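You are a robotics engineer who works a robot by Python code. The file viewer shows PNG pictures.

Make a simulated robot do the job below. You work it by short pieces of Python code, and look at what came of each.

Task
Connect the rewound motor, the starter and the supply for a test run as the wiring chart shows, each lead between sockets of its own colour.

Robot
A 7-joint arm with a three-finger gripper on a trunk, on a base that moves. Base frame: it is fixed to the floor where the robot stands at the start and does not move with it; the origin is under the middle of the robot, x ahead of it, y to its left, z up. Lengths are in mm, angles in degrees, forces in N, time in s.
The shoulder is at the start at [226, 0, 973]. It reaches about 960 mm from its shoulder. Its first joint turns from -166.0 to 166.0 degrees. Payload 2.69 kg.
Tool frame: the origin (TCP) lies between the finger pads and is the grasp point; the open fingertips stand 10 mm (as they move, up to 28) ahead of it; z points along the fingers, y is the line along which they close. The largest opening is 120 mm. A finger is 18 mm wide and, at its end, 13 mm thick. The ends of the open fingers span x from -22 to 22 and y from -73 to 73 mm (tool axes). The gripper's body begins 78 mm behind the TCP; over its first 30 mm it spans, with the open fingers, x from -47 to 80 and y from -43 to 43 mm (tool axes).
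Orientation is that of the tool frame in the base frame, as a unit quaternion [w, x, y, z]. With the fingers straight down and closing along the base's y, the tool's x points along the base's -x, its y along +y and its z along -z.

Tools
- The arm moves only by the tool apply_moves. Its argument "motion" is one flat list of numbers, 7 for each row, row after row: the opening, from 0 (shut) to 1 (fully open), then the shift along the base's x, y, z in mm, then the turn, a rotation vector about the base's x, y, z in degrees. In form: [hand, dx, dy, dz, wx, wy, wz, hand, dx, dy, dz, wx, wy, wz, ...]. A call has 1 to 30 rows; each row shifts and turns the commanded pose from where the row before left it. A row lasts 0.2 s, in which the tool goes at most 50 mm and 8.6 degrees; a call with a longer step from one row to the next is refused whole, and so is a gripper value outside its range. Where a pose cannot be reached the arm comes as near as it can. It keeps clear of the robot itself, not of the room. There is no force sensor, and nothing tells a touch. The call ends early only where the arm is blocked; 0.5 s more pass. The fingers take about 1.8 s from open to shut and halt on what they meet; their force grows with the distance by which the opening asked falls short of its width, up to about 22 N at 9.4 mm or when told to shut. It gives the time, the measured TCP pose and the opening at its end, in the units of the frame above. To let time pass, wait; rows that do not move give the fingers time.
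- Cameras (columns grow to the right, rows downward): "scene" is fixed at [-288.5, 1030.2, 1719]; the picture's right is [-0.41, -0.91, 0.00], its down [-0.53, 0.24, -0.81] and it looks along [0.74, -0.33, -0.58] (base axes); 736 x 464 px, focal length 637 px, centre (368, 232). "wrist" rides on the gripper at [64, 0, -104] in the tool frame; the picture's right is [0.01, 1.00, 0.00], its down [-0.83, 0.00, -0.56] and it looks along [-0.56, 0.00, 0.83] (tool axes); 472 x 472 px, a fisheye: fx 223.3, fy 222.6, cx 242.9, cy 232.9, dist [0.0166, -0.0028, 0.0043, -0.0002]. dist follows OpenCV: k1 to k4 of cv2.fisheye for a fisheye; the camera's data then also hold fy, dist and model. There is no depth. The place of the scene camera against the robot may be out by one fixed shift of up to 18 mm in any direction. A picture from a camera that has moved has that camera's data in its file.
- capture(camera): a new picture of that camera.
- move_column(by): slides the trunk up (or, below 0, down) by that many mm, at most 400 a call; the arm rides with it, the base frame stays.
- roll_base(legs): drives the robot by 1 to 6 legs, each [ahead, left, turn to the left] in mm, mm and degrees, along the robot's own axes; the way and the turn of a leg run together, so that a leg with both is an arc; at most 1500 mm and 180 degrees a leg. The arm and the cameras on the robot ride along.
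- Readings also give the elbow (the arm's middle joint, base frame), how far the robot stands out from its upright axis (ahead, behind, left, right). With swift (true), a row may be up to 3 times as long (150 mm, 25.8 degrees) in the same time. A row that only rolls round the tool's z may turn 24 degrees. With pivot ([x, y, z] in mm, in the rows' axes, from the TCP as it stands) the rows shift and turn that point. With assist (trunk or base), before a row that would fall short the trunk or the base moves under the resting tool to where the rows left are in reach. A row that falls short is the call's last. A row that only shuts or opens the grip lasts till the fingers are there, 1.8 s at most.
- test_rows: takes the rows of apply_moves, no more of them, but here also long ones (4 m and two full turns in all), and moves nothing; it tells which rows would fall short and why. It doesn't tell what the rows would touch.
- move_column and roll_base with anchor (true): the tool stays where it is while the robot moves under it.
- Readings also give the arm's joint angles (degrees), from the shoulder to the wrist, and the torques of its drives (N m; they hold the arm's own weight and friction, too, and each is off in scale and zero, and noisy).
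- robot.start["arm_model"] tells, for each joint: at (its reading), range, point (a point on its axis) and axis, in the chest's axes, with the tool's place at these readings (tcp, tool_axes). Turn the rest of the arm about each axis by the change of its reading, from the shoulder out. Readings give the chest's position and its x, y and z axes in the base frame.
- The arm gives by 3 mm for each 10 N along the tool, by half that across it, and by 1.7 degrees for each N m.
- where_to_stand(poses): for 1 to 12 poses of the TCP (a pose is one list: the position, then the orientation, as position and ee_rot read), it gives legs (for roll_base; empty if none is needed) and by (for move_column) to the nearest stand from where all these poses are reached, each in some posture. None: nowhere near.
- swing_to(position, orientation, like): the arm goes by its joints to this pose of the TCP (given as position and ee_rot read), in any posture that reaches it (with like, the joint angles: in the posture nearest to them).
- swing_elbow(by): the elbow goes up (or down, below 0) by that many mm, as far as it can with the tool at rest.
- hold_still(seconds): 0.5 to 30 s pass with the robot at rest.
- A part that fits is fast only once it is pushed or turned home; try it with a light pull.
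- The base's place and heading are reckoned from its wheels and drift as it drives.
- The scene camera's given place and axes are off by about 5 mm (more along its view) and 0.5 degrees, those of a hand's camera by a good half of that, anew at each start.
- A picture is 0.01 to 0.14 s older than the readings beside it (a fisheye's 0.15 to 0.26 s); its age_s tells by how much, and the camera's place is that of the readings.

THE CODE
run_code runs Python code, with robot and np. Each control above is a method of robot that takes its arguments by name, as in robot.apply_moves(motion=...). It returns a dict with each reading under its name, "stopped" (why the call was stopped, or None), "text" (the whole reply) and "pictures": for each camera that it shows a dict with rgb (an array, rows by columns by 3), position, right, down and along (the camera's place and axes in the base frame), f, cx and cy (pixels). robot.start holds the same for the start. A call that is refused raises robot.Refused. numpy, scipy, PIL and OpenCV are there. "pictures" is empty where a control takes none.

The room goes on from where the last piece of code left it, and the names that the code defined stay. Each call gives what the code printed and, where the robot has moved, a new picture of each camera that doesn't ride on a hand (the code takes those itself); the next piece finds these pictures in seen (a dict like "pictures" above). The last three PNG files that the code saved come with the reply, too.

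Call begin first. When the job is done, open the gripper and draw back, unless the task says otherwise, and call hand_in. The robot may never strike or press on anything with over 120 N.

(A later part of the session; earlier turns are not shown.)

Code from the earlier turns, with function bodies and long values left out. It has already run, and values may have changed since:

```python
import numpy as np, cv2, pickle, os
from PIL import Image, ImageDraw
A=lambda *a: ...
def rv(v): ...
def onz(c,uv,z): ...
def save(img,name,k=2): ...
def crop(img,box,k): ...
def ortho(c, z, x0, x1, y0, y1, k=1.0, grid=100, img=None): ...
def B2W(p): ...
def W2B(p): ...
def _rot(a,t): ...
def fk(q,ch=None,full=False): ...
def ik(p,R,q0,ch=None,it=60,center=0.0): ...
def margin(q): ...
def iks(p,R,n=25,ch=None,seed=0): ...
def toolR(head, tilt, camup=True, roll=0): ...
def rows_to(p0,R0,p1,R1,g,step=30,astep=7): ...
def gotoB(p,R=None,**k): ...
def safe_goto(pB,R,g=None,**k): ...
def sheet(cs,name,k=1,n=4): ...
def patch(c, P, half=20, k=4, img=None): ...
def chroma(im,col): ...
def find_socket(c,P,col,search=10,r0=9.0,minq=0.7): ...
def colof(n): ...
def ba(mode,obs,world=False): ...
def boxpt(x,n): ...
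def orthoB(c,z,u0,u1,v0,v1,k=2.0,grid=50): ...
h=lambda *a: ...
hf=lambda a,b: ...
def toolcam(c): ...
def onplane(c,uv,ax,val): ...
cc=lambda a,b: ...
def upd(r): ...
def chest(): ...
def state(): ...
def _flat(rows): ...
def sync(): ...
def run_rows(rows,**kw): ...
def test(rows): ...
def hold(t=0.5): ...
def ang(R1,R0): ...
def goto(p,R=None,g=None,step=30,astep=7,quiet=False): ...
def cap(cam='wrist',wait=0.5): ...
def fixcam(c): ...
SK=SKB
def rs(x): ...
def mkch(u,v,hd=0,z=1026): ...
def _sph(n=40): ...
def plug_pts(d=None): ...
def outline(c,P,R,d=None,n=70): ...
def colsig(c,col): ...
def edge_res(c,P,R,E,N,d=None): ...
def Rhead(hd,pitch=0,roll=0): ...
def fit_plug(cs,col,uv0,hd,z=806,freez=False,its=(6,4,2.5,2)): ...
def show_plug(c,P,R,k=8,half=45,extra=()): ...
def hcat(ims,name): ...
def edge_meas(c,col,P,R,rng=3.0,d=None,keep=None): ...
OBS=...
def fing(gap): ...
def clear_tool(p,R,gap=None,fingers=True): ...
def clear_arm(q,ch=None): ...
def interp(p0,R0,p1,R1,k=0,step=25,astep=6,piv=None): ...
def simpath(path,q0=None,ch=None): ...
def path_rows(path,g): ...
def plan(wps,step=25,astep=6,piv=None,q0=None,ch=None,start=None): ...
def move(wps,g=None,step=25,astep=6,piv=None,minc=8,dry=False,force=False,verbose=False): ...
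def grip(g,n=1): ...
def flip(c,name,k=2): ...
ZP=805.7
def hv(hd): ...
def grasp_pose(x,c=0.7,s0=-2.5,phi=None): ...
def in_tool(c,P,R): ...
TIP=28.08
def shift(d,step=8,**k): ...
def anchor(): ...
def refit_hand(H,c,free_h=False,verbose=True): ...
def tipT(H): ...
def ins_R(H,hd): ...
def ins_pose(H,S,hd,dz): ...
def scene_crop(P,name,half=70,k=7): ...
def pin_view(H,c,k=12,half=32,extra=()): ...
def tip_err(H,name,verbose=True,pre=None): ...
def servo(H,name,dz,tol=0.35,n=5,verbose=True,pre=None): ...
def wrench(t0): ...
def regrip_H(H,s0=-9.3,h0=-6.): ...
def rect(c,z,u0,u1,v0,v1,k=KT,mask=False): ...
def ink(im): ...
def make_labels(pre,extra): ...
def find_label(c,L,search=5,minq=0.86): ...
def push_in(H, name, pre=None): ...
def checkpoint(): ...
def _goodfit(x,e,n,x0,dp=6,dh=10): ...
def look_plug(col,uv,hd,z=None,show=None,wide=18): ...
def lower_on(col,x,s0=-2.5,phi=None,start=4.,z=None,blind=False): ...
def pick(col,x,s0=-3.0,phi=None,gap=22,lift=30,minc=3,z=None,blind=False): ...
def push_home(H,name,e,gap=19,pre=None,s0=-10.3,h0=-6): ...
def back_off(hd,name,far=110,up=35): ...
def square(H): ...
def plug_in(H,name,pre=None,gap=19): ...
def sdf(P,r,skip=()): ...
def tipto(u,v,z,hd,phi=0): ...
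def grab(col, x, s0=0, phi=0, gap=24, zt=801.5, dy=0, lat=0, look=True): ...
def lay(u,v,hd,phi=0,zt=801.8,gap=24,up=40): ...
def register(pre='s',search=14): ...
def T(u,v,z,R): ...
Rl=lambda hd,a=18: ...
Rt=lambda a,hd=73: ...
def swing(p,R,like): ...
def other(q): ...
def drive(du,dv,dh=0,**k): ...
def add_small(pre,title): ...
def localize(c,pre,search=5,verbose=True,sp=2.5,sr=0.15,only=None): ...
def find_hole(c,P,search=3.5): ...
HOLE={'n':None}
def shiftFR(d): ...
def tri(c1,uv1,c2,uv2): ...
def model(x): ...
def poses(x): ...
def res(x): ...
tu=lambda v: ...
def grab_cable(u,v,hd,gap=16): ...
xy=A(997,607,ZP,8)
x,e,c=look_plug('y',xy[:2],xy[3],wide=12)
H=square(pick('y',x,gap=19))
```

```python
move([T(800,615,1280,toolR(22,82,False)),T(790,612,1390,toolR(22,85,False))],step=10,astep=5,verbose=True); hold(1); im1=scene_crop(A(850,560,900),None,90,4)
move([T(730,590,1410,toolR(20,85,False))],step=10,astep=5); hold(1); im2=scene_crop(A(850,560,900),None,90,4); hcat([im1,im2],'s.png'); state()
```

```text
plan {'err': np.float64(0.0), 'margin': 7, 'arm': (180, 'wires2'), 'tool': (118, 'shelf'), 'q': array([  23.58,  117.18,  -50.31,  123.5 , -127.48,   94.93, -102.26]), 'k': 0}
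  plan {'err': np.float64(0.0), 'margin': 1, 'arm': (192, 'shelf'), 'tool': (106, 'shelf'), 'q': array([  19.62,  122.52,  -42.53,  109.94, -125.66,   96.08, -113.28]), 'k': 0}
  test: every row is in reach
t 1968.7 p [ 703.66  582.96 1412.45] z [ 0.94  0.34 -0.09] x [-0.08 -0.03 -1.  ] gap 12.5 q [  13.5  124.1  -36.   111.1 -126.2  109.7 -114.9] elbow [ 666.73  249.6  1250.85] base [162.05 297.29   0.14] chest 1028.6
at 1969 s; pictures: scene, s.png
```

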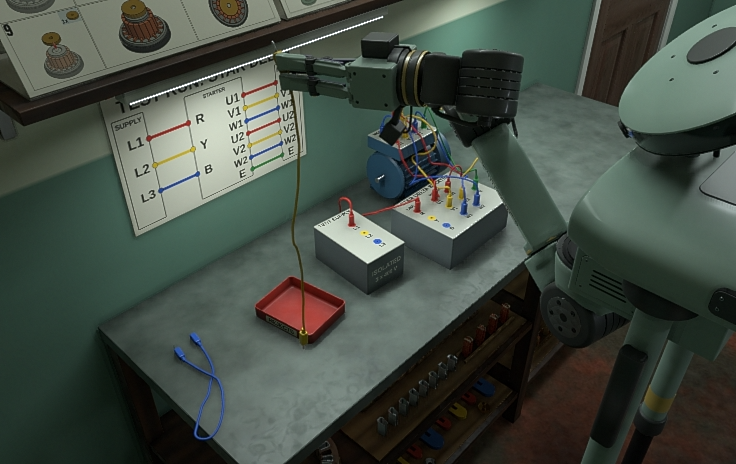

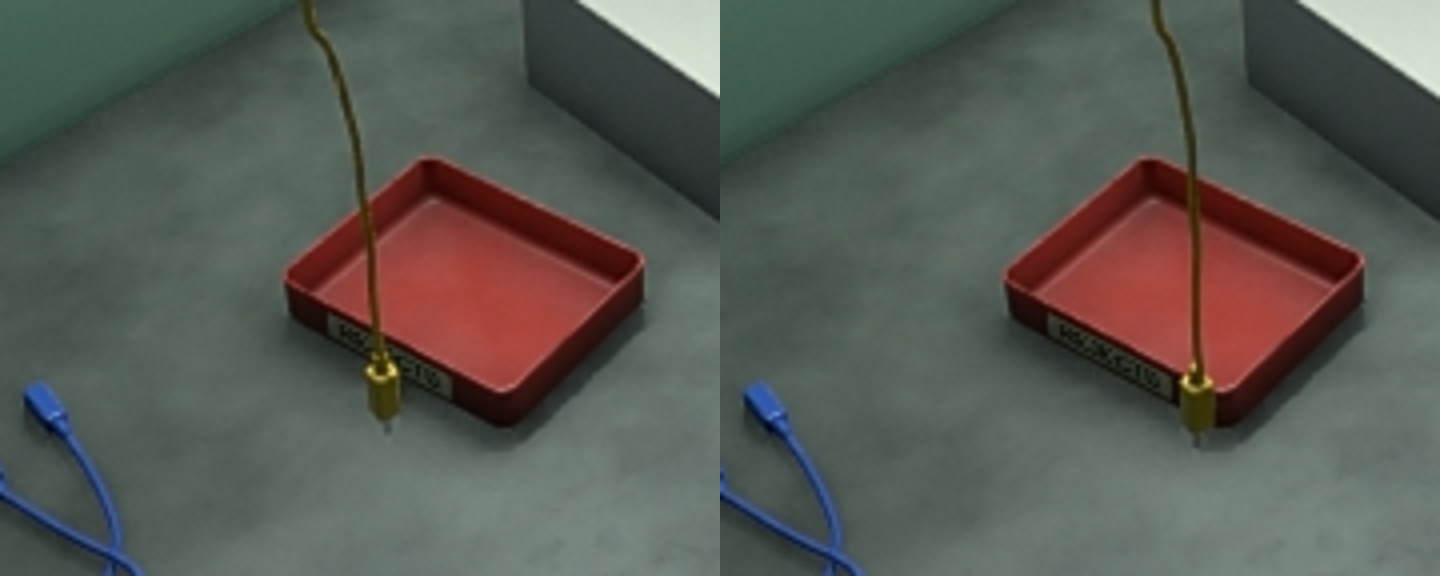

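```python
move([T(720,500,1400,toolR(12,85,False))],step=10,astep=5,verbose=True)
drive(-130,-50,anchor=True); state()
R1=toolR(0,85,False)@rv([0,0,90]); R2=toolR(-10,70,True)
move([T(700,470,1390,R1),T(700,460,1340,R2)],step=12,astep=7,verbose=True); hold(1.5); state()
c=cap(); Image.fromarray(c['rgb']).resize((944,944),Image.BICUBIC).save('w.png')
```

```text
plan {'err': np.float64(18.3), 'margin': 0, 'arm': (193, 'shelf'), 'tool': (172, 'shelf'), 'q': array([  29.77,  124.  ,  -27.36,  118.  , -117.29,  112.64, -111.18]), 'k': 0}
  test: every row is in reach
t 1977.3 p [ 688.78  494.52 1402.35] z [ 0.98  0.2  -0.08] x [-0.08 -0.02 -1.  ] gap 11.7 q [  23.4  120.7  -43.3  106.2 -130.5   98.4 -116.9] elbow [ 536.12  146.28 1231.95] base [ 28.43 244.55  -0.06] chest 1029.9
  plan {'err': np.float64(2.3), 'margin': 0, 'arm': (294, 'wires'), 'tool': (189, 'shelf'), 'q': array([  22.03,  124.  ,  -45.85,  107.37, -133.05,  110.44,  -22.15]), 'k': 0}
  plan {'err': np.float64(69.3), 'margin': 0, 'arm': (309, 'wires'), 'tool': (201, 'shelf'), 'q': array([  18.68,  124.  ,  -51.76,   99.55, -119.72,  115.  ,   75.9 ]), 'k': 0}
  test: would fall short: row 19, 21, 22, 23, 24, 25, 26, 27, 28 (row 19: joint 2, 6 at its end (1 is at the shoulder); short by 2.0 mm and 3.0 degrees; another posture of the arm reaches the last pose; with assist the robot looks for a place from which the rows are in reach)
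Traceback (most recent call last):
  File "code189", line 4, in <module>
    move([T(700,470,1390,R1),T(700,460,1340,R2)],step=12,astep=7,verbose=True); hold(1.5); state()
    ~~~~^^^^^^^^^^^^^^^^^^^^^^^^^^^^^^^^^^^^^^^^^^^^^^^^^^^^^^^^^^^^^^^^^^^^^^
RuntimeError: move not made
at 1977 s; pictures: scene
```

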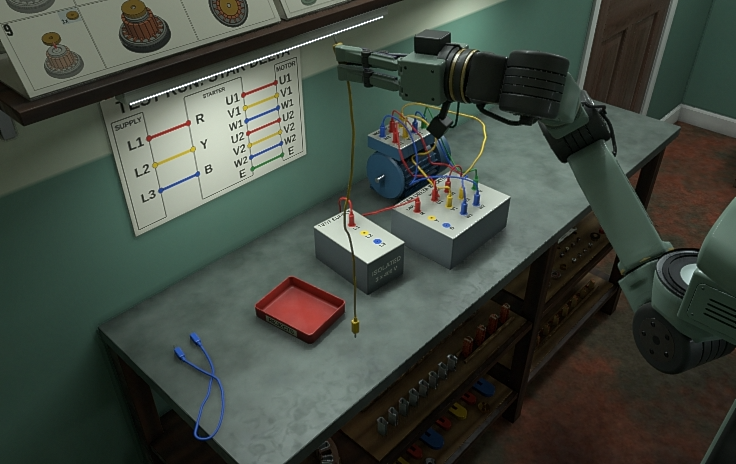

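```python
R1=toolR(15,85,False)@rv([0,0,90]); R2=toolR(15,80,True)
move([T(710,470,1385,R1),T(705,440,1330,R2)],step=12,astep=7,verbose=True); hold(1.5); state()
c=cap(); Image.fromarray(c['rgb']).resize((944,944),Image.BICUBIC).save('w.png'); pin_view(H,c,9,44).save('pin.png')
```

```text
plan {'err': np.float64(0.0), 'margin': 3, 'arm': (270, 'wires'), 'tool': (188, 'shelf'), 'q': array([  29.62,  116.31,  -38.69,  112.41, -127.23,   96.05,  -28.24]), 'k': 0}
  plan {'err': np.float64(0.0), 'margin': 8, 'arm': (268, 'wires'), 'tool': (191, 'shelf'), 'q': array([  37.88,  113.74,  -38.16,  119.84, -119.9 ,   94.91,   65.36]), 'k': 0}
  test: every row is in reach
t 1984.9 p [ 680.05  430.93 1336.45] z [ 0.95  0.26 -0.17] x [0.16 0.05 0.99] gap 12.6 q [  29.6  108.   -35.2  119.4 -126.4  103.    59.4] elbow [ 553.35   94.95 1164.55] base [ 28.43 244.55  -0.06] chest 1028.8
at 1985 s; pictures: scene, w.png, pin.png
```

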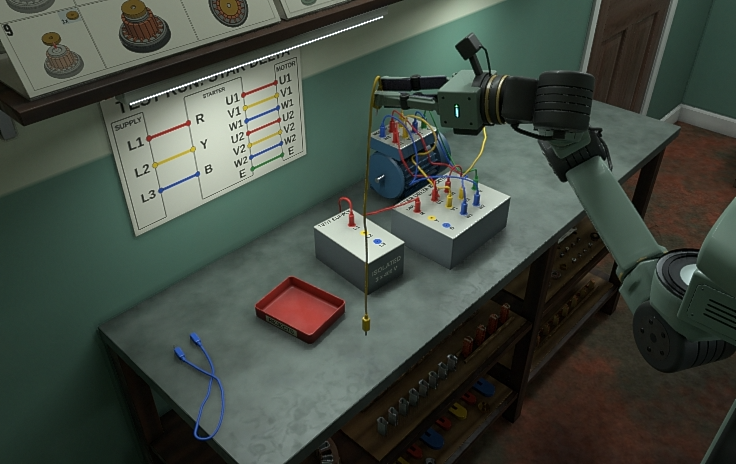

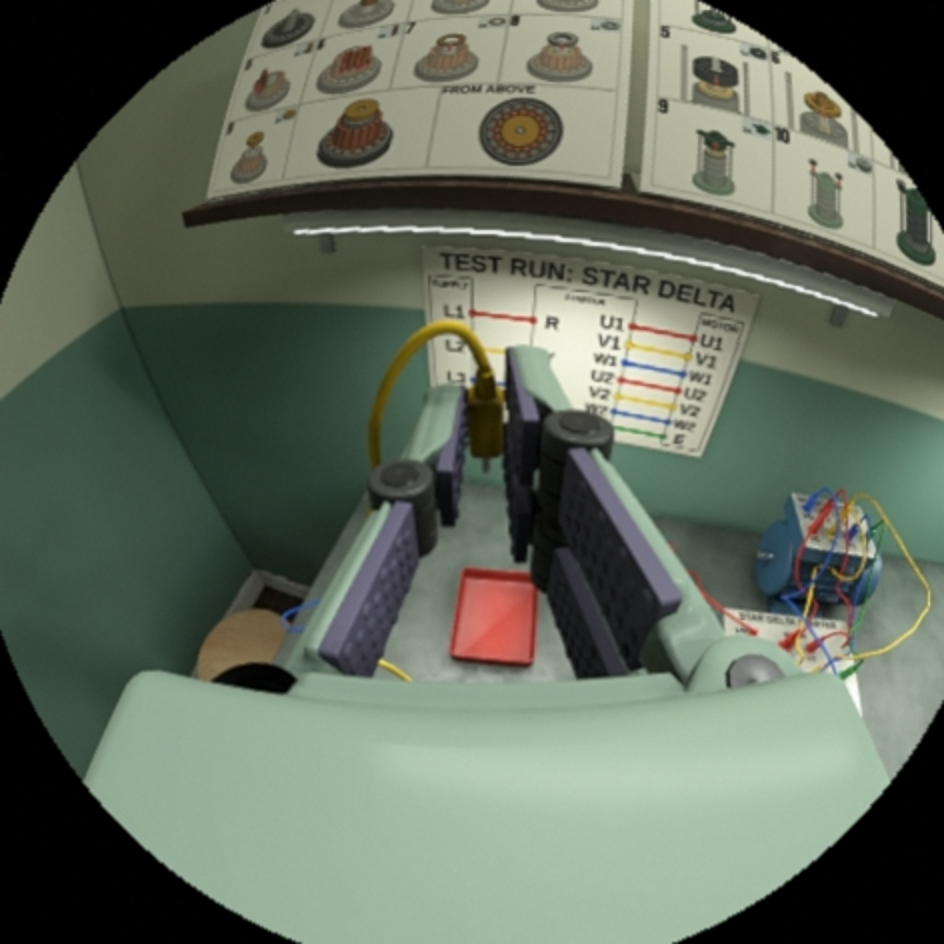

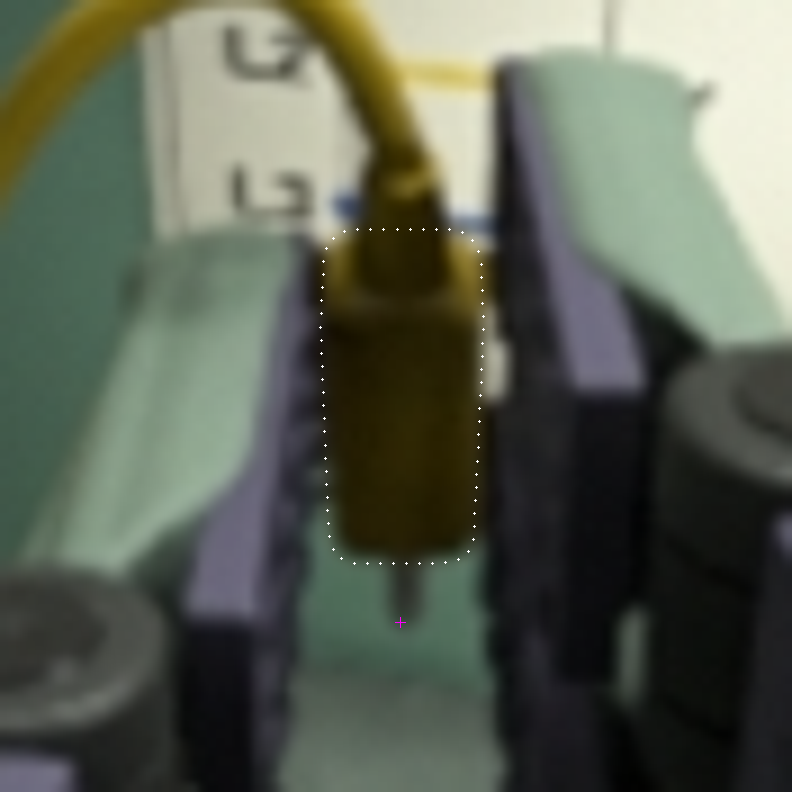

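```python
sc=cap('scene',0)
for z in (830,850,870,890): print(z,onz(sc,A(366,336),z))
zs=np.arange(820,920,2.); Pp=A([onz(sc,A(366,336),z) for z in zs]); k=np.argmin(np.hypot(Pp[:,0]-700,Pp[:,1]-462)); print(Pp[k])
zt=1330-(Pp[k][2]-800); L=zt-800; print('touch',zt)
move([T(745,445,zt+25,toolR(12,76)),T(745,445,zt+2,toolR(12,76))],step=10,astep=4,verbose=True); hold(1)
wp=[T(745+a*0.5,445-(L+8)*np.sin(np.radians(a)),800+(L+8)*np.cos(np.radians(a))-8*np.sin(np.radians(4*a)),toolR(12-a*0.9,76-a*0.15)) for a in (6,12,20,28,35)]
move(wp,step=10,astep=4,verbose=True); hold(1); state(); scene_crop(A(760,330,920),'s.png',120,4)
```

```text
830 [729.15 442.83 830.  ]
850 [715.19 456.97 850.  ]
870 [701.24 471.11 870.  ]
890 [687.28 485.24 890.  ]
[705.42 466.87 864.  ]
touch 1266.0
  plan {'err': np.float64(0.0), 'margin': 10, 'arm': (242, 'wires'), 'tool': (159, 'shelf'), 'q': array([  37.55,  113.95,  -45.61,  117.61, -120.87,   92.75,   67.77]), 'k': 0}
  plan {'err': np.float64(0.0), 'margin': 10, 'arm': (261, 'wires'), 'tool': (161, 'shelf'), 'q': array([  38.7 ,  112.72,  -47.46,  120.97, -122.04,   92.02,   70.26]), 'k': 0}
  test: every row is in reach
  plan {'err': np.float64(0.0), 'margin': 11, 'arm': (235, 'wires'), 'tool': (164, 'shelf'), 'q': array([  44.22,  112.84,  -45.47,  121.75, -120.05,   94.07,   70.17]), 'k': 0}
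  plan {'err': np.float64(0.0), 'margin': 11, 'arm': (283, 'wires'), 'tool': (165, 'shelf'), 'q': array([  51.35,  113.29,  -45.26,  123.71, -118.13,   93.9 ,   71.8 ]), 'k': 0}
  plan {'err': np.float64(0.0), 'margin': 11, 'arm': (307, 'wires'), 'tool': (167, 'shelf'), 'q': array([  59.74,  112.77,  -46.17,  126.26, -117.32,   93.71,   73.75]), 'k': 0}
  plan {'err': np.float64(0.0), 'margin': 11, 'arm': (334, 'wires'), 'tool': (175, 'shelf'), 'q': array([  66.85,  111.75,  -48.78,  128.52, -118.23,   93.41,   75.99]), 'k': 0}
  plan {'err': np.float64(0.0), 'margin': 12, 'arm': (336, 'shelf'), 'tool': (180, 'wires2'), 'q': array([  71.75,  110.74,  -52.53,  130.09, -120.37,   93.29,   78.49]), 'k': 0}
  test: every row is in reach
t 1998.1 p [ 738.01  181.72 1191.85] z [ 0.89 -0.32 -0.33] x [ 0.31 -0.11  0.94] gap 12.6 q [  67.7  105.8  -51.3  130.3 -123.8   98.6   75.2] elbow [ 407.66  -63.67 1147.55] base [ 28.43 244.55  -0.06] chest 1030.2
at 1998 s; pictures: scene, s.png
```

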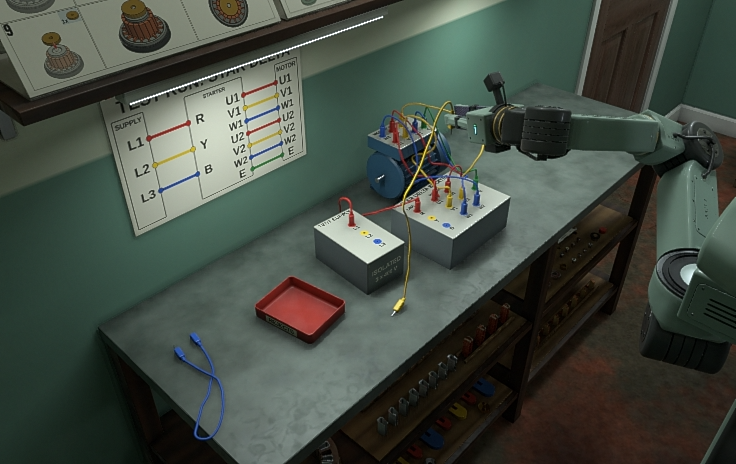

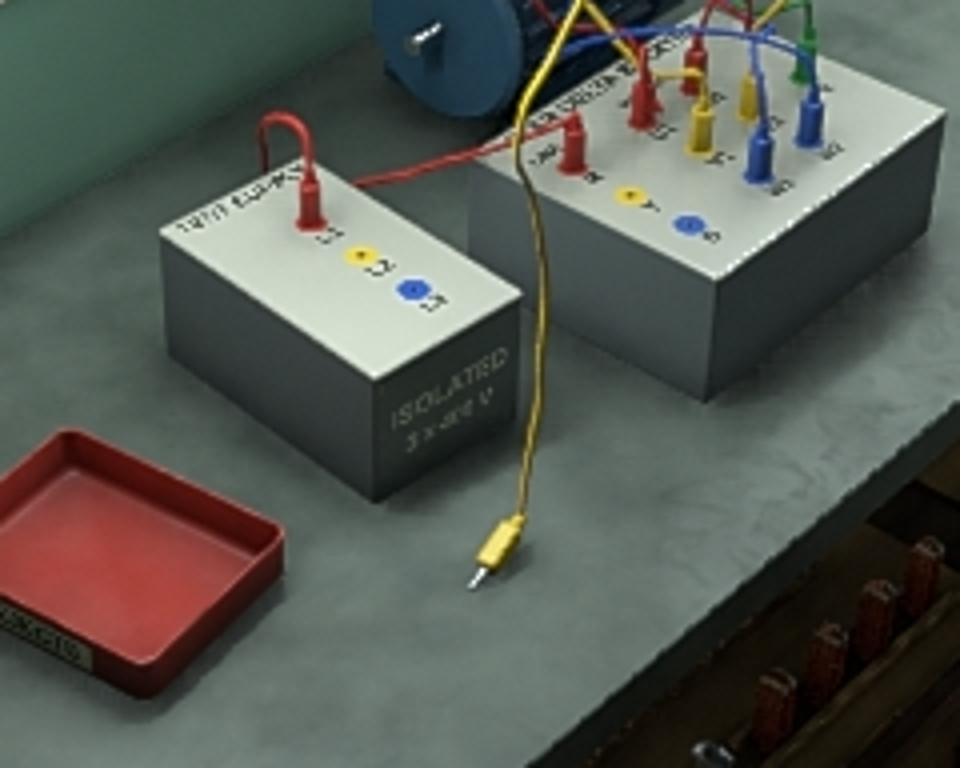

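```python
pi,Ri=ins_pose(H,SK['sY'],-35,18)
move([T(780,110,1120,toolR(-25,71)),T(810,110,1040,toolR(-30,72)),(pi+A(-10,18,40),Ri)],step=10,astep=4,verbose=True)
try: cl=register('sp',search=18)
except Exception as ex: print(ex)
c=cap(); Image.fromarray(c['rgb']).resize((944,944),Image.BICUBIC).save('w.png'); state(); scene_crop(A(800,240,880),'s.png',90,5)
```

```text
plan {'err': np.float64(0.0), 'margin': 14, 'arm': (295, 'wires'), 'tool': (103, 'wires2'), 'q': array([  77.32,  106.01,  -63.12,  133.4 , -130.56,   89.38,   82.11]), 'k': 0}
  plan {'err': np.float64(0.0), 'margin': 13, 'arm': (233, 'wires'), 'tool': (50, 'wires'), 'q': array([  70.8 ,  106.  ,  -79.81,  133.1 , -143.28,   91.78,   94.45]), 'k': 0}
  plan {'err': np.float64(0.0), 'margin': 14, 'arm': (204, 'wires'), 'tool': (44, 'wires'), 'q': array([  59.33,  108.2 ,  -92.88,  129.05, -146.85,   97.55,  106.91]), 'k': 0}
  test: every row is in reach
  loc pL2 pL3 sw2 sw1 sr pl1 pl2 pl3 tp0 tp1 d [1.07 3.1  0.55 0.02 0.06 0.35] sd [0.24 0.35 0.22] chi 0.3
t 2005.1 p [810.19 153.24 990.15] z [ 0.79 -0.54 -0.31] x [ 0.25 -0.17  0.95] gap 12.6 q [  59.6  104.9  -91.2  128.9 -149.    99.   104. ] elbow [ 463.26  -39.51 1117.25] base [ 28.93 242.87   0.29] chest 1029.7
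at 2005 s; pictures: scene, w.png, s.png
```

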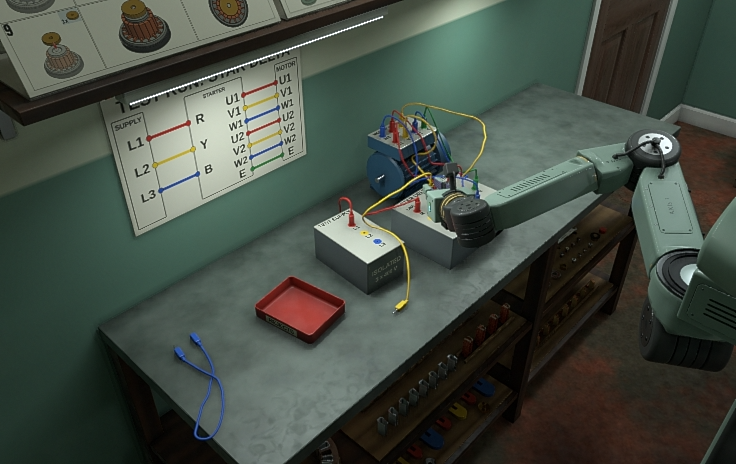

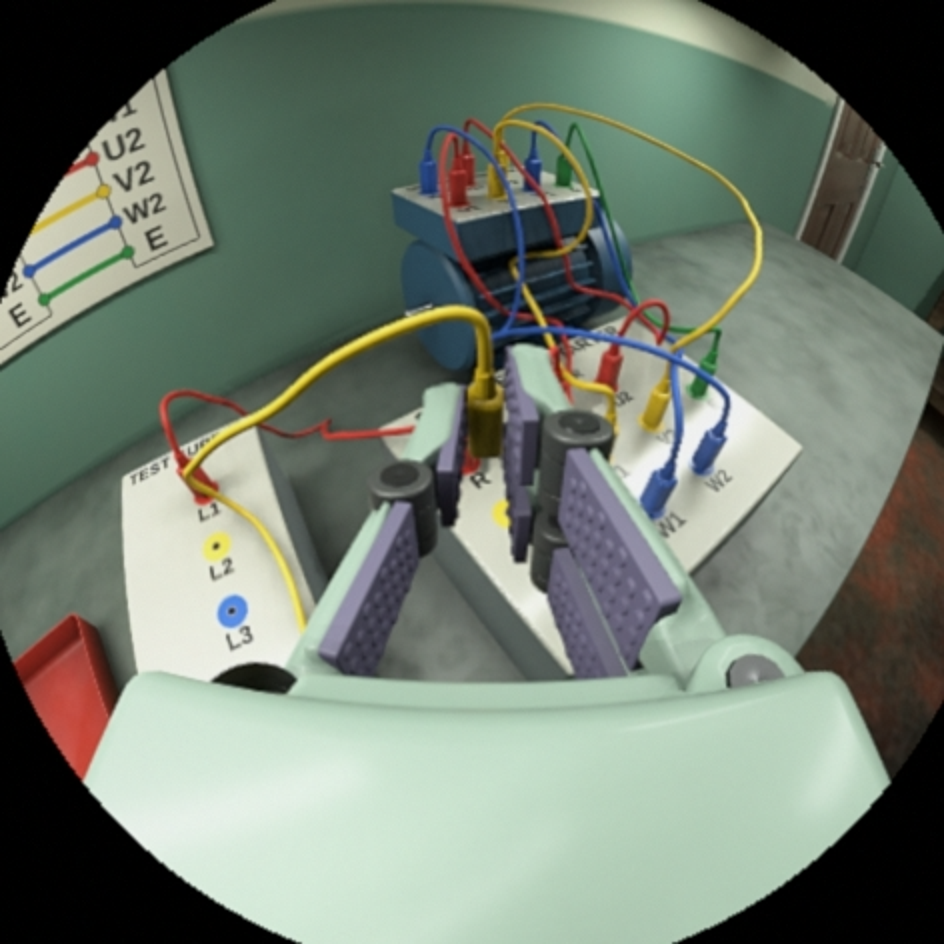

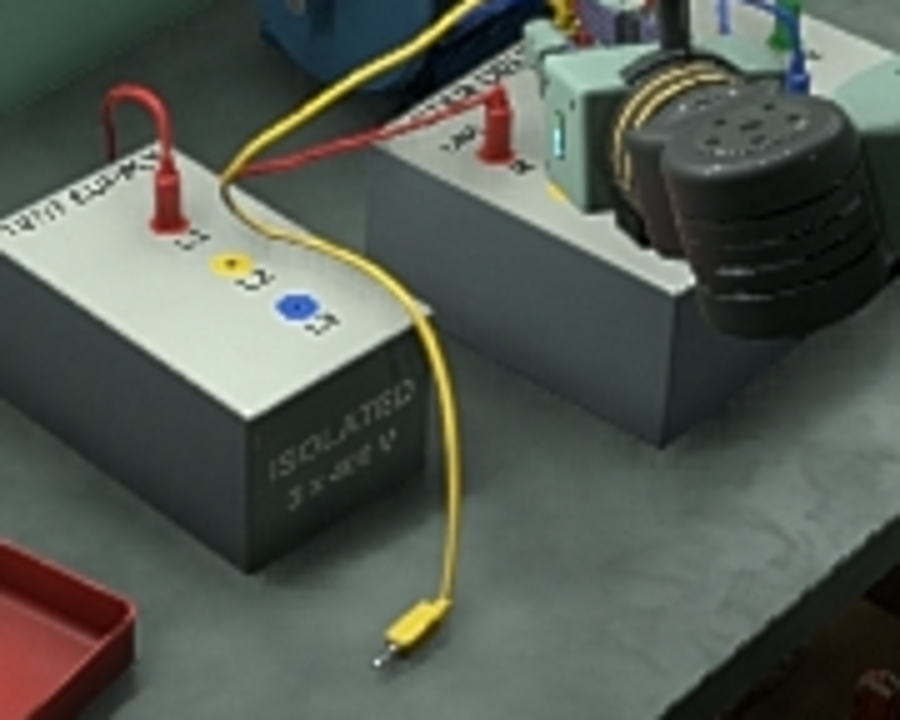

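```python
move([(pi+A(-5,5,15),Ri),(pi,Ri)],step=10,verbose=True); HOLE['n']='sY'; e,cl=tip_err(H,'sY',pre='sp')
hcat([crop(cl['rgb'],(130,90,380,340),3.2),pin_view(H,cl,9,44,[SK['sY']])],'w.png'); state()
```

```text
plan {'err': np.float64(0.0), 'margin': 14, 'arm': (179, 'starter'), 'tool': (38, 'wires'), 'q': array([  60.3 ,  107.43,  -96.97,  128.67, -149.95,   95.3 ,  108.84]), 'k': 0}
  plan {'err': np.float64(0.0), 'margin': 12, 'arm': (164, 'starter'), 'tool': (32, 'plug_sR'), 'q': array([  59.95,  106.87,  -99.51,  127.81, -151.76,   94.14,  110.02]), 'k': 0}
  test: every row is in reach
  loc sY pL2 pL3 sw2 sw1 se t1 t6 su2b pl2 pl3 tp0 tp3 tp4 qp0 qp6 qp7 qp8 qp9 d [-0.1   0.49  0.93  0.05  0.02 -0.04] sd [0.11 0.2  0.12] chi 0.4
  tip-socket [-0.73 -0.06 19.34] tau [-0.33 18.91  8.26 -2.65 -2.03  0.46 -0.07]
t 2007.2 p [817.81 131.91 950.35] z [ 0.78 -0.55 -0.31] x [ 0.26 -0.18  0.95] gap 12.6 q [  60.   105.4  -99.   127.7 -152.4   94.9  108.7] elbow [ 464.71  -41.15 1121.55] base [ 28.93 242.87   0.29] chest 1033.1
at 2007 s; pictures: scene, w.png
```

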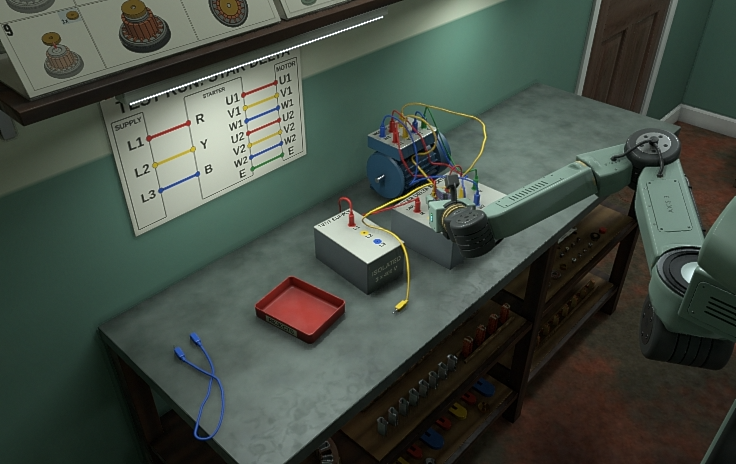

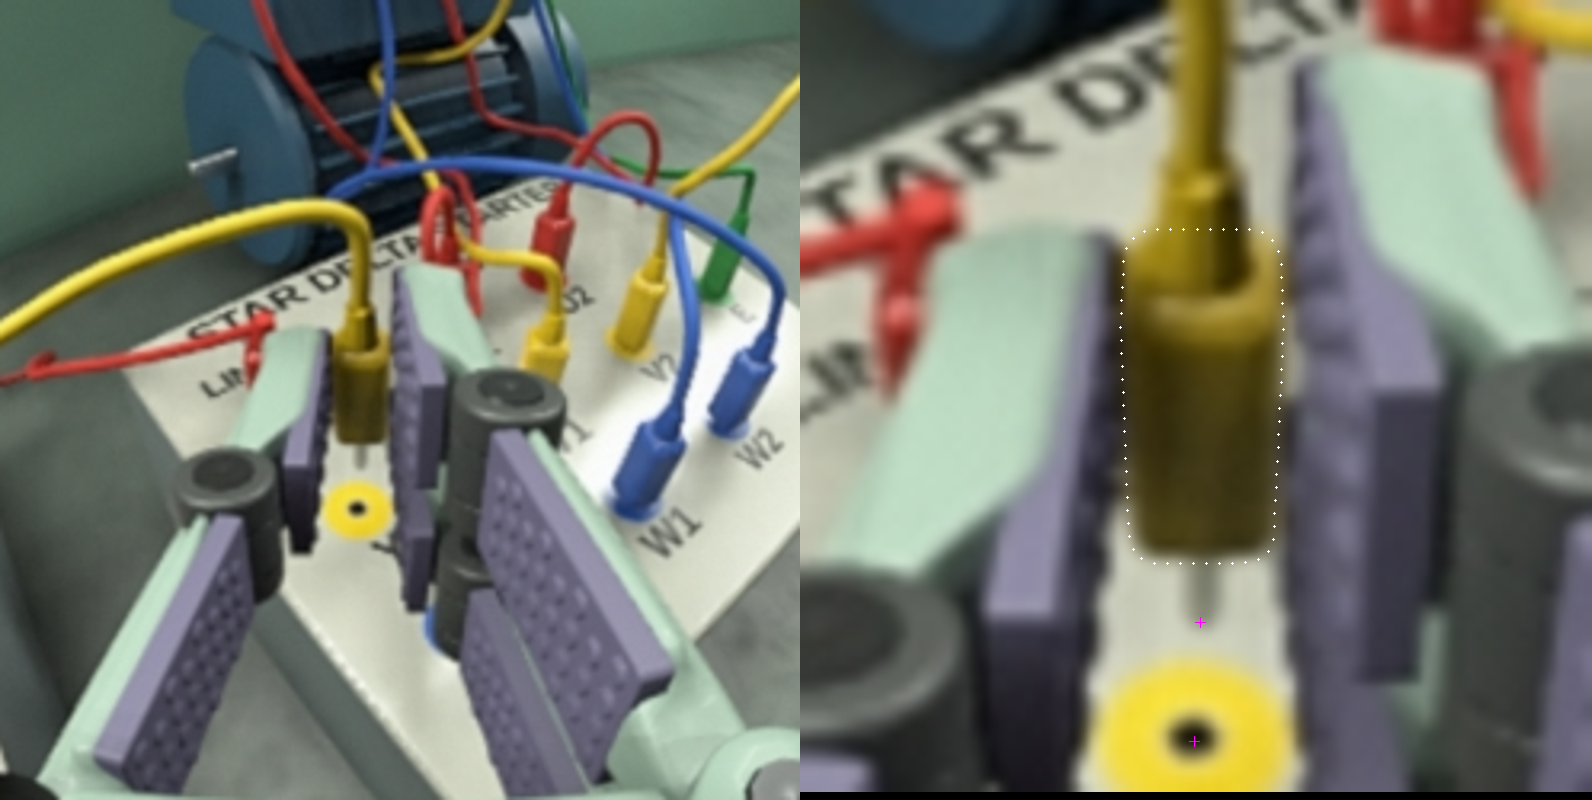

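```python
H['P']=H['P']-0.8*H['R'][:,0]+A(0,0.15,0)
plug_in(H,'sY','sp'); HOLE['n']=None; state()
```

```text
over sY [ 0.14 -0.96  4.16] marks 14 sd [0.12 0.2  0.11]
  in: room 13.0 last [-16.9    0.12  -0.08 -12.83   7.95  12.  ] entry [-2.9   0.16  0.01 -2.3   1.89 11.  ]
  home: gap 12.0 from -12.9 travel,F [[-0.0, 3.3], [-0.0, 7.3], [-0.1, 13.8], [-0.2, 18.1]] => depth 13.0 finger over panel 3.5 pull 1.2 moved 0.06
t 2043.3 p [825.81 129.34 918.45] z [ 0.77 -0.55 -0.31] x [ 0.25 -0.17  0.95] gap 19.1 q [  58.7  102.8 -103.2  125.9 -156.5   94.4  110.3] elbow [ 468.04  -38.47 1104.45] base [ 28.93 242.87   0.29] chest 1031.2
at 2043 s; pictures: scene, home.png
```

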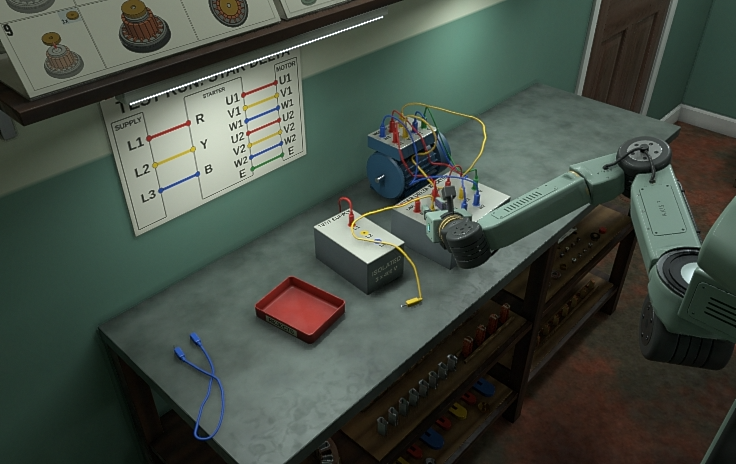

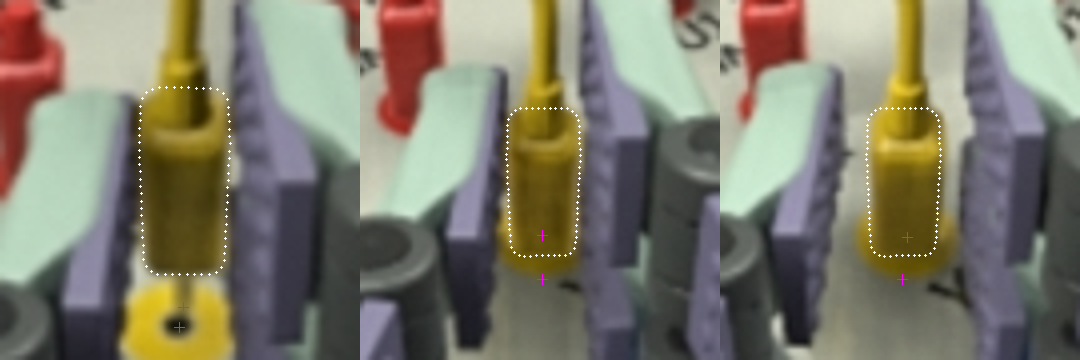

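```python
back_off(-35,'sY',45,50)
move([T(760,200,1040,toolR(-35,50)),T(735,330,990,toolR(-50,15))],step=15,verbose=True)
c=cap(); sc=cap('scene',0); Image.fromarray(c['rgb']).resize((944,944),Image.BICUBIC).save('w.png'); hcat([orthoB(c,805,660,860,220,420,3.5,grid=20),orthoB(sc,805,660,860,220,420,3.5,grid=20)],'o.png'); state()
```

```text
plan {'err': np.float64(0.0), 'margin': 10, 'arm': (219, 'bench'), 'tool': (55, 'plug_sY'), 'q': array([  58.79,  114.36,  -70.43,  125.46, -108.06,  102.81,  100.29]), 'k': 0}
  plan {'err': np.float64(0.0), 'margin': 9, 'arm': (188, 'shelf'), 'tool': (127, 'supply'), 'q': array([ 39.25, 114.29, -76.38, 102.16, -76.84, 103.82, 115.35]), 'k': 0}
  test: every row is in reach
t 2049.8 p [ 732.15  334.38 1017.15] z [ 0.16 -0.2  -0.97] x [ 0.62 -0.74  0.26] gap 19.1 q [ 38.3 111.  -74.  102.  -79.4 107.4 115.8] elbow [ 538.19   68.39 1166.75] base [ 28.93 242.87   0.29] chest 1030.4
at 2050 s; pictures: scene, w.png, o.png
```

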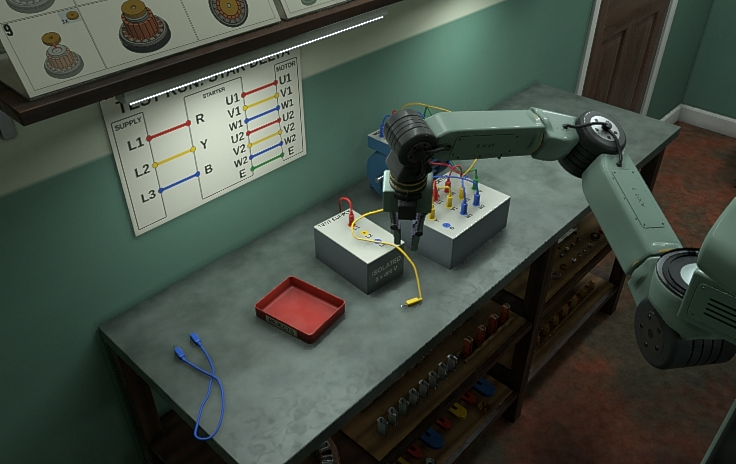

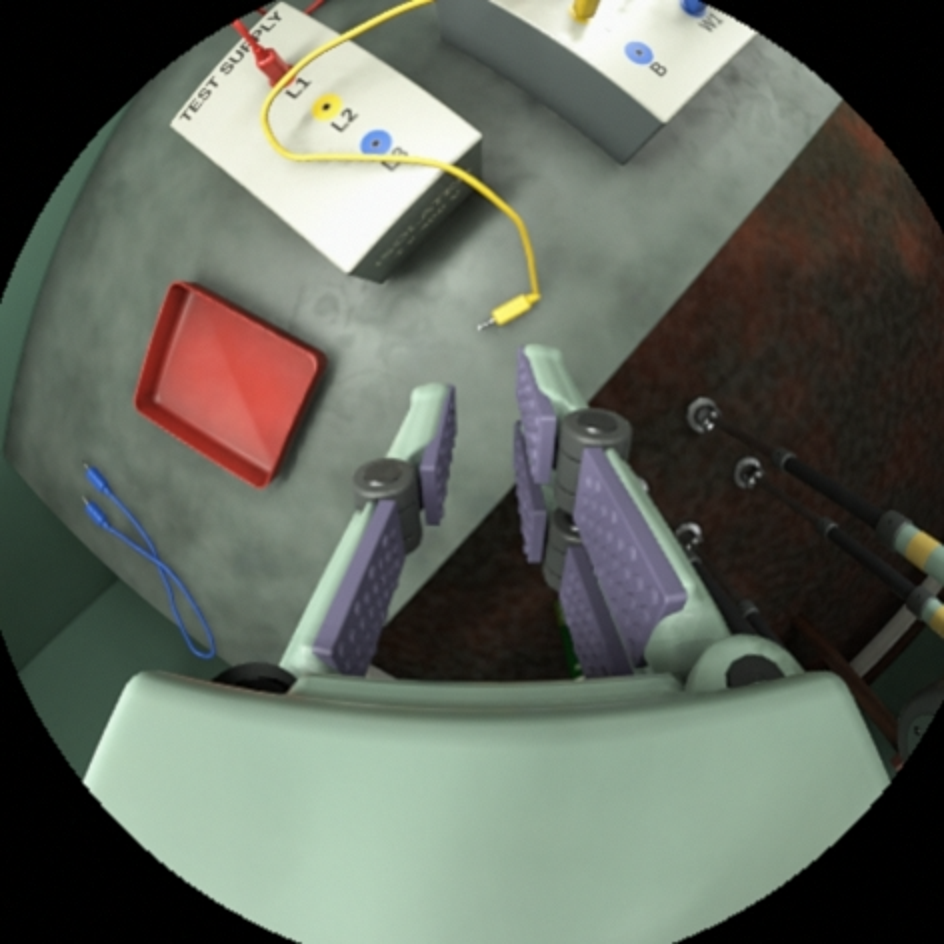

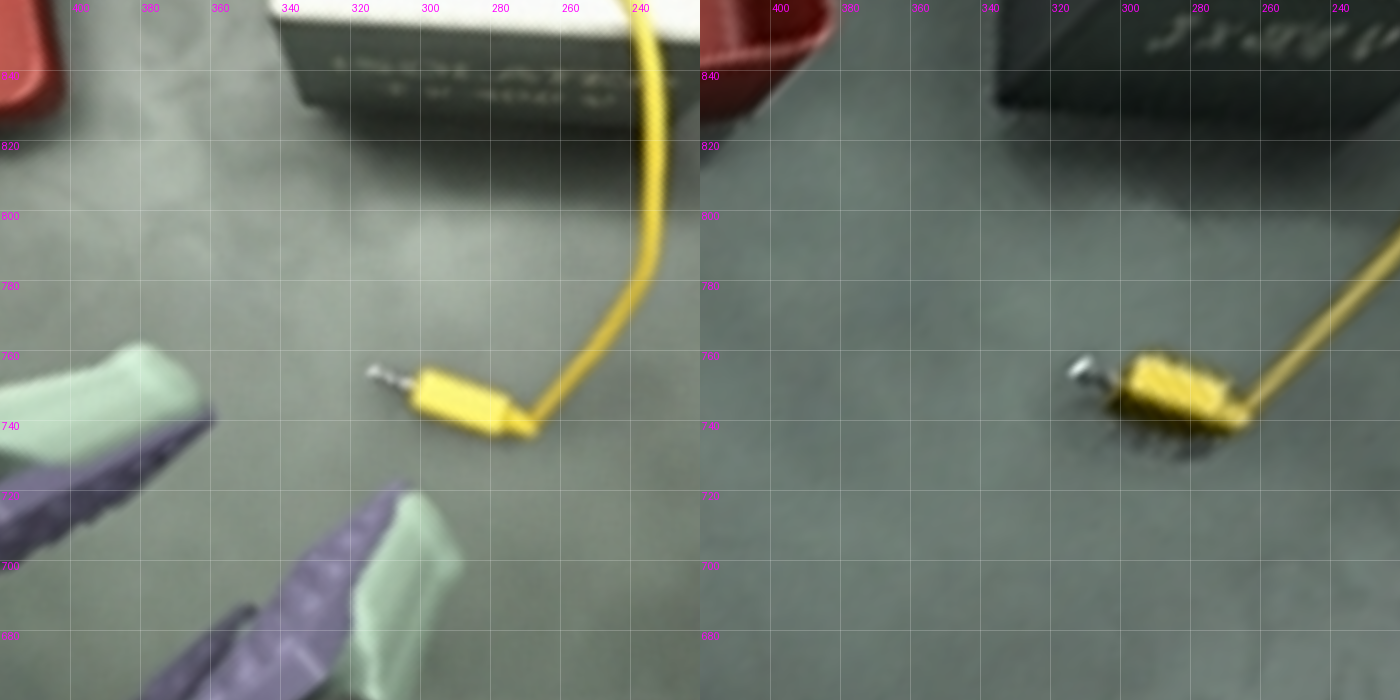

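```python
move([tipto(745,300,900,250,0)],g=24/120,step=20,verbose=True)
c=cap(); x,e,n=fit_plug([c],'y',A(745,290),70,ZP); print(x,e,n); show_plug(c,x[:3],Rhead(x[3]),5,50).save('w.png')
grab('y',x,s0=2,dy=180,gap=24,look=False,zt=801)
move([tipto(725,400,825,290,0),tipto(715,445,820,298,0)],step=10,astep=4); hold(); scene_crop(A(780,320,850),'s.png',90,5)
```

```text
plan {'err': np.float64(0.0), 'margin': 10, 'arm': (178, 'wires'), 'tool': (55, 'supply'), 'q': array([ 45.91, 104.04, -81.59, 100.96, -74.56,  95.34, -12.89]), 'k': 0}
  test: every row is in reach
[744.52 288.89 805.7   70.35] 0.28905543275595214 [55]
  grabbed, gap 11.9
at 2067 s; pictures: scene, w.png, pick.png, s.png
```

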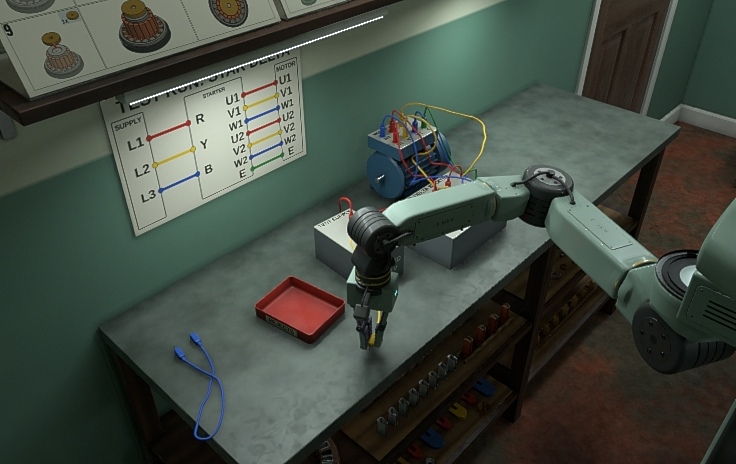

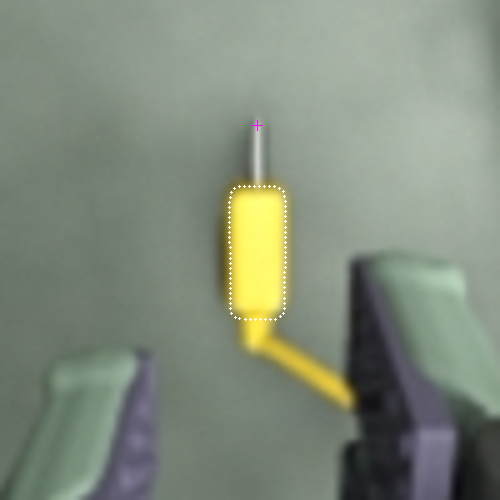

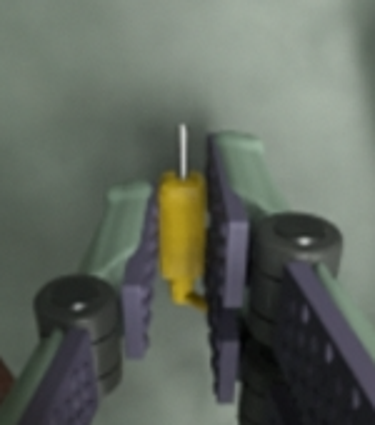

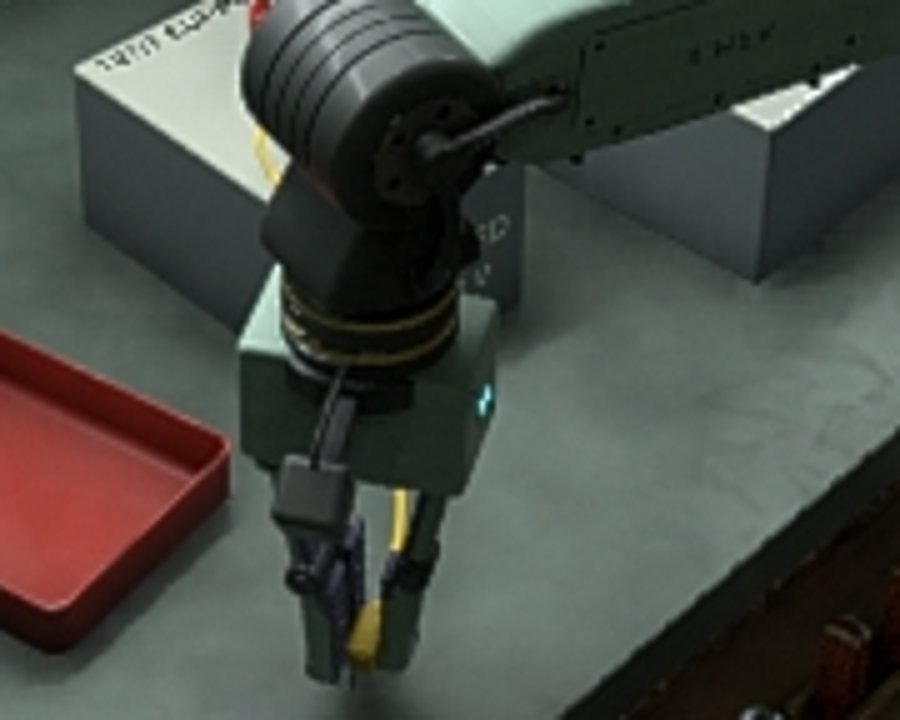

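```python
move([tipto(705,505,812,292,0)],step=8,minc=3); lay(708,492,292,zt=800.5,up=70)
move([T(715,470,900,toolR(20,0)),grasp_pose(A(708,492,ZP,112),70)],step=20,verbose=True)
c=cap(); Image.fromarray(c['rgb']).resize((944,944),Image.BICUBIC).save('w.png'); scene_crop(A(780,350,850),'s.png',100,4.5)
x,e,c=look_plug('y',A(708,492),112,wide=12)
```

```text
plan {'err': np.float64(0.0), 'margin': 18, 'arm': (162, 'wires'), 'tool': (74, 'bench'), 'q': array([ 24.45, 106.09, -83.86,  96.94, -73.25,  93.92,  54.23]), 'k': 0}
  plan {'err': np.float64(0.0), 'margin': 18, 'arm': (163, 'wires'), 'tool': (73, 'bench'), 'q': array([ 31.08, 100.22, -83.88,  98.66, -66.6 ,  81.27, 136.38]), 'k': 0}
  test: every row is in reach
  plug [707.48 485.64 805.7  116.9 ] 0.19 [55]
at 2082 s; pictures: scene, w.png, s.png, pick.png
```

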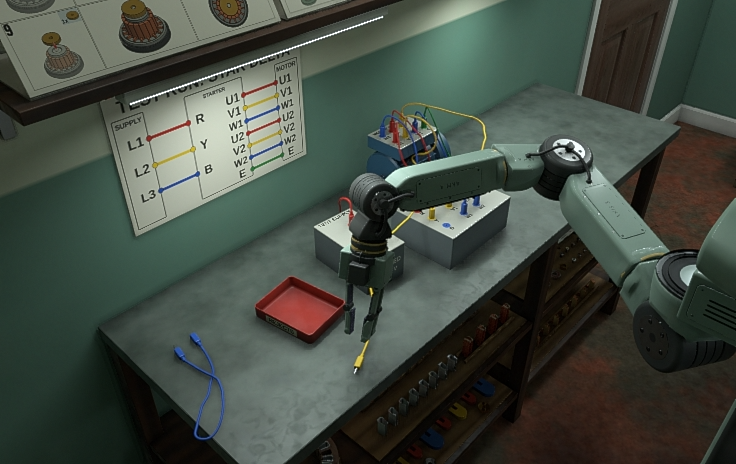

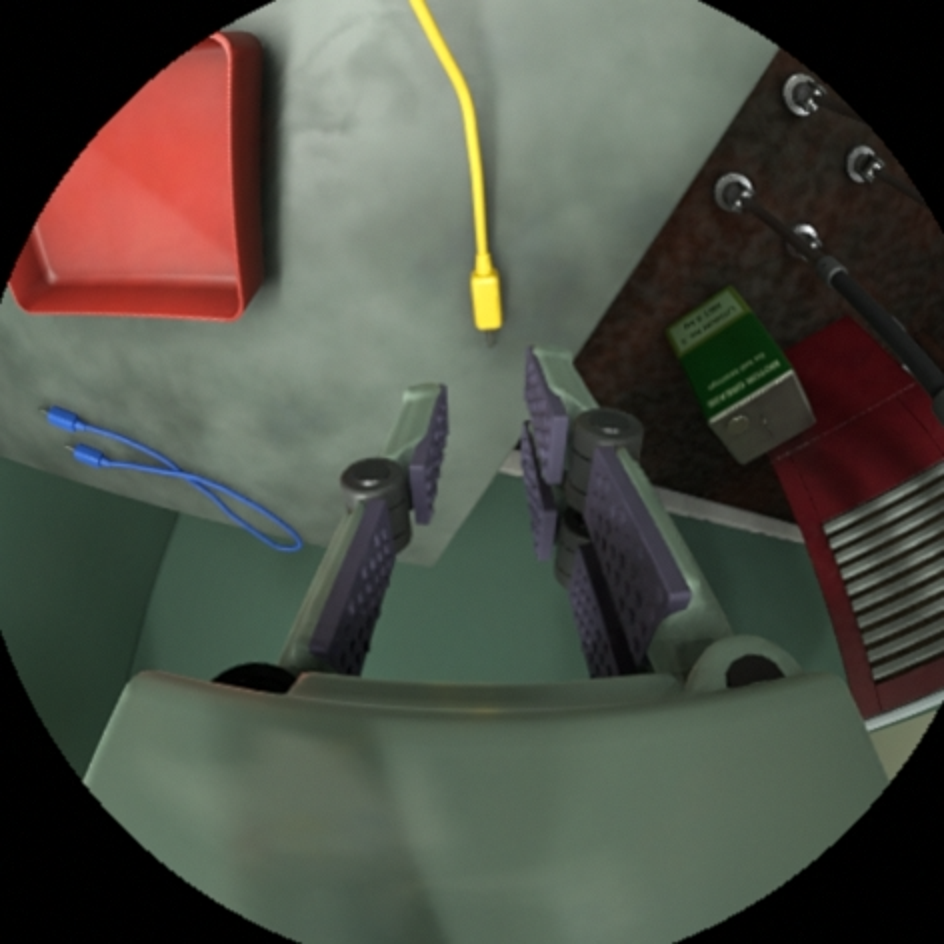

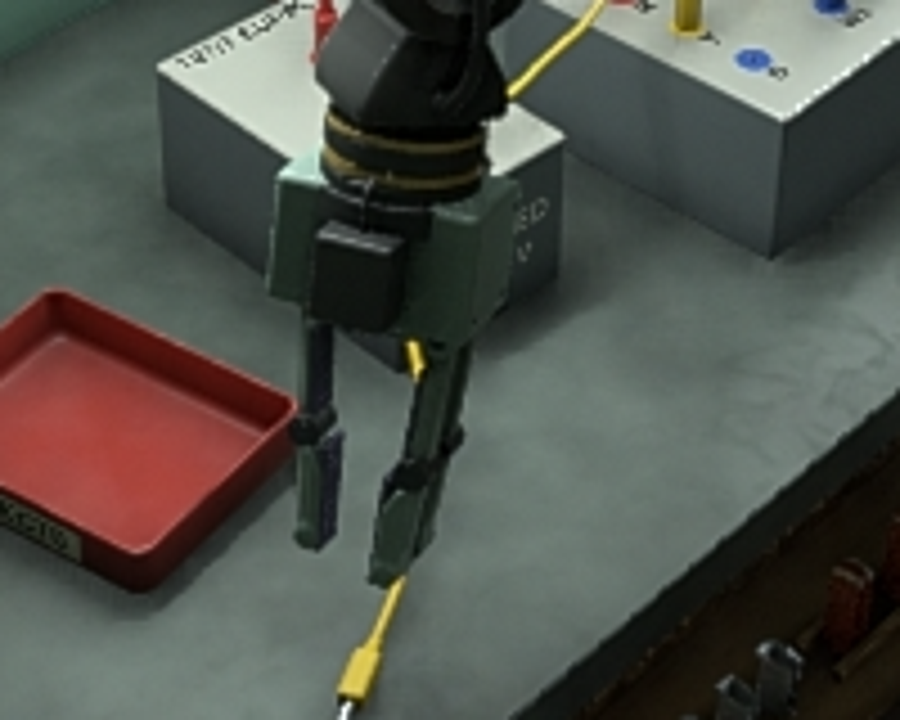

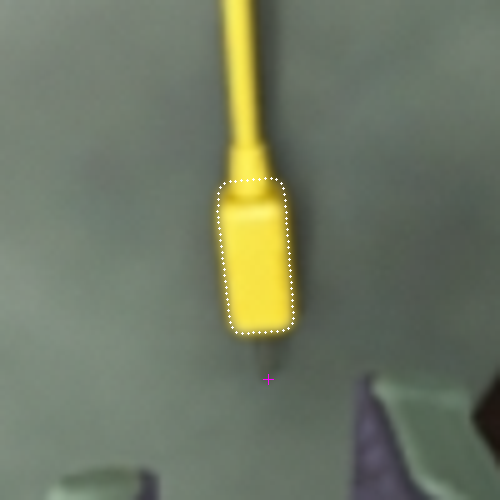

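```python
H=square(pick('y',x,gap=22)); state(); print('room',(tipT(H)-A(-22,0,TIP))@H['R'][:,0])
```

```text
plug [708.88 486.44 805.7  116.44] 0.31 [55]
  touch [(-0.08, 1.4), (0.09, 5.2)] clear 0 tip z 796.7 plug in tool [-4.05 -0.38 30.39] yaw 0.3
refit ds,dy,dyaw [ 2.12 -0.18 -0.81] rms 0.28 54 P [-6.06 -0.18 31.04] axis [-0.95 -0.01  0.31]
t 2092.5 p [712.25 474.65 860.65] z [-0.14  0.27 -0.95] x [ 0.43 -0.85 -0.31] gap 11.8 q [ 31.2 101.4 -91.2  98.6 -64.8  75.8 128.6] elbow [ 579.17   93.48 1095.85] base [ 28.93 242.87   0.29] chest 1028.7
room 13.190433841983742
at 2093 s; pictures: scene, pick.png
```

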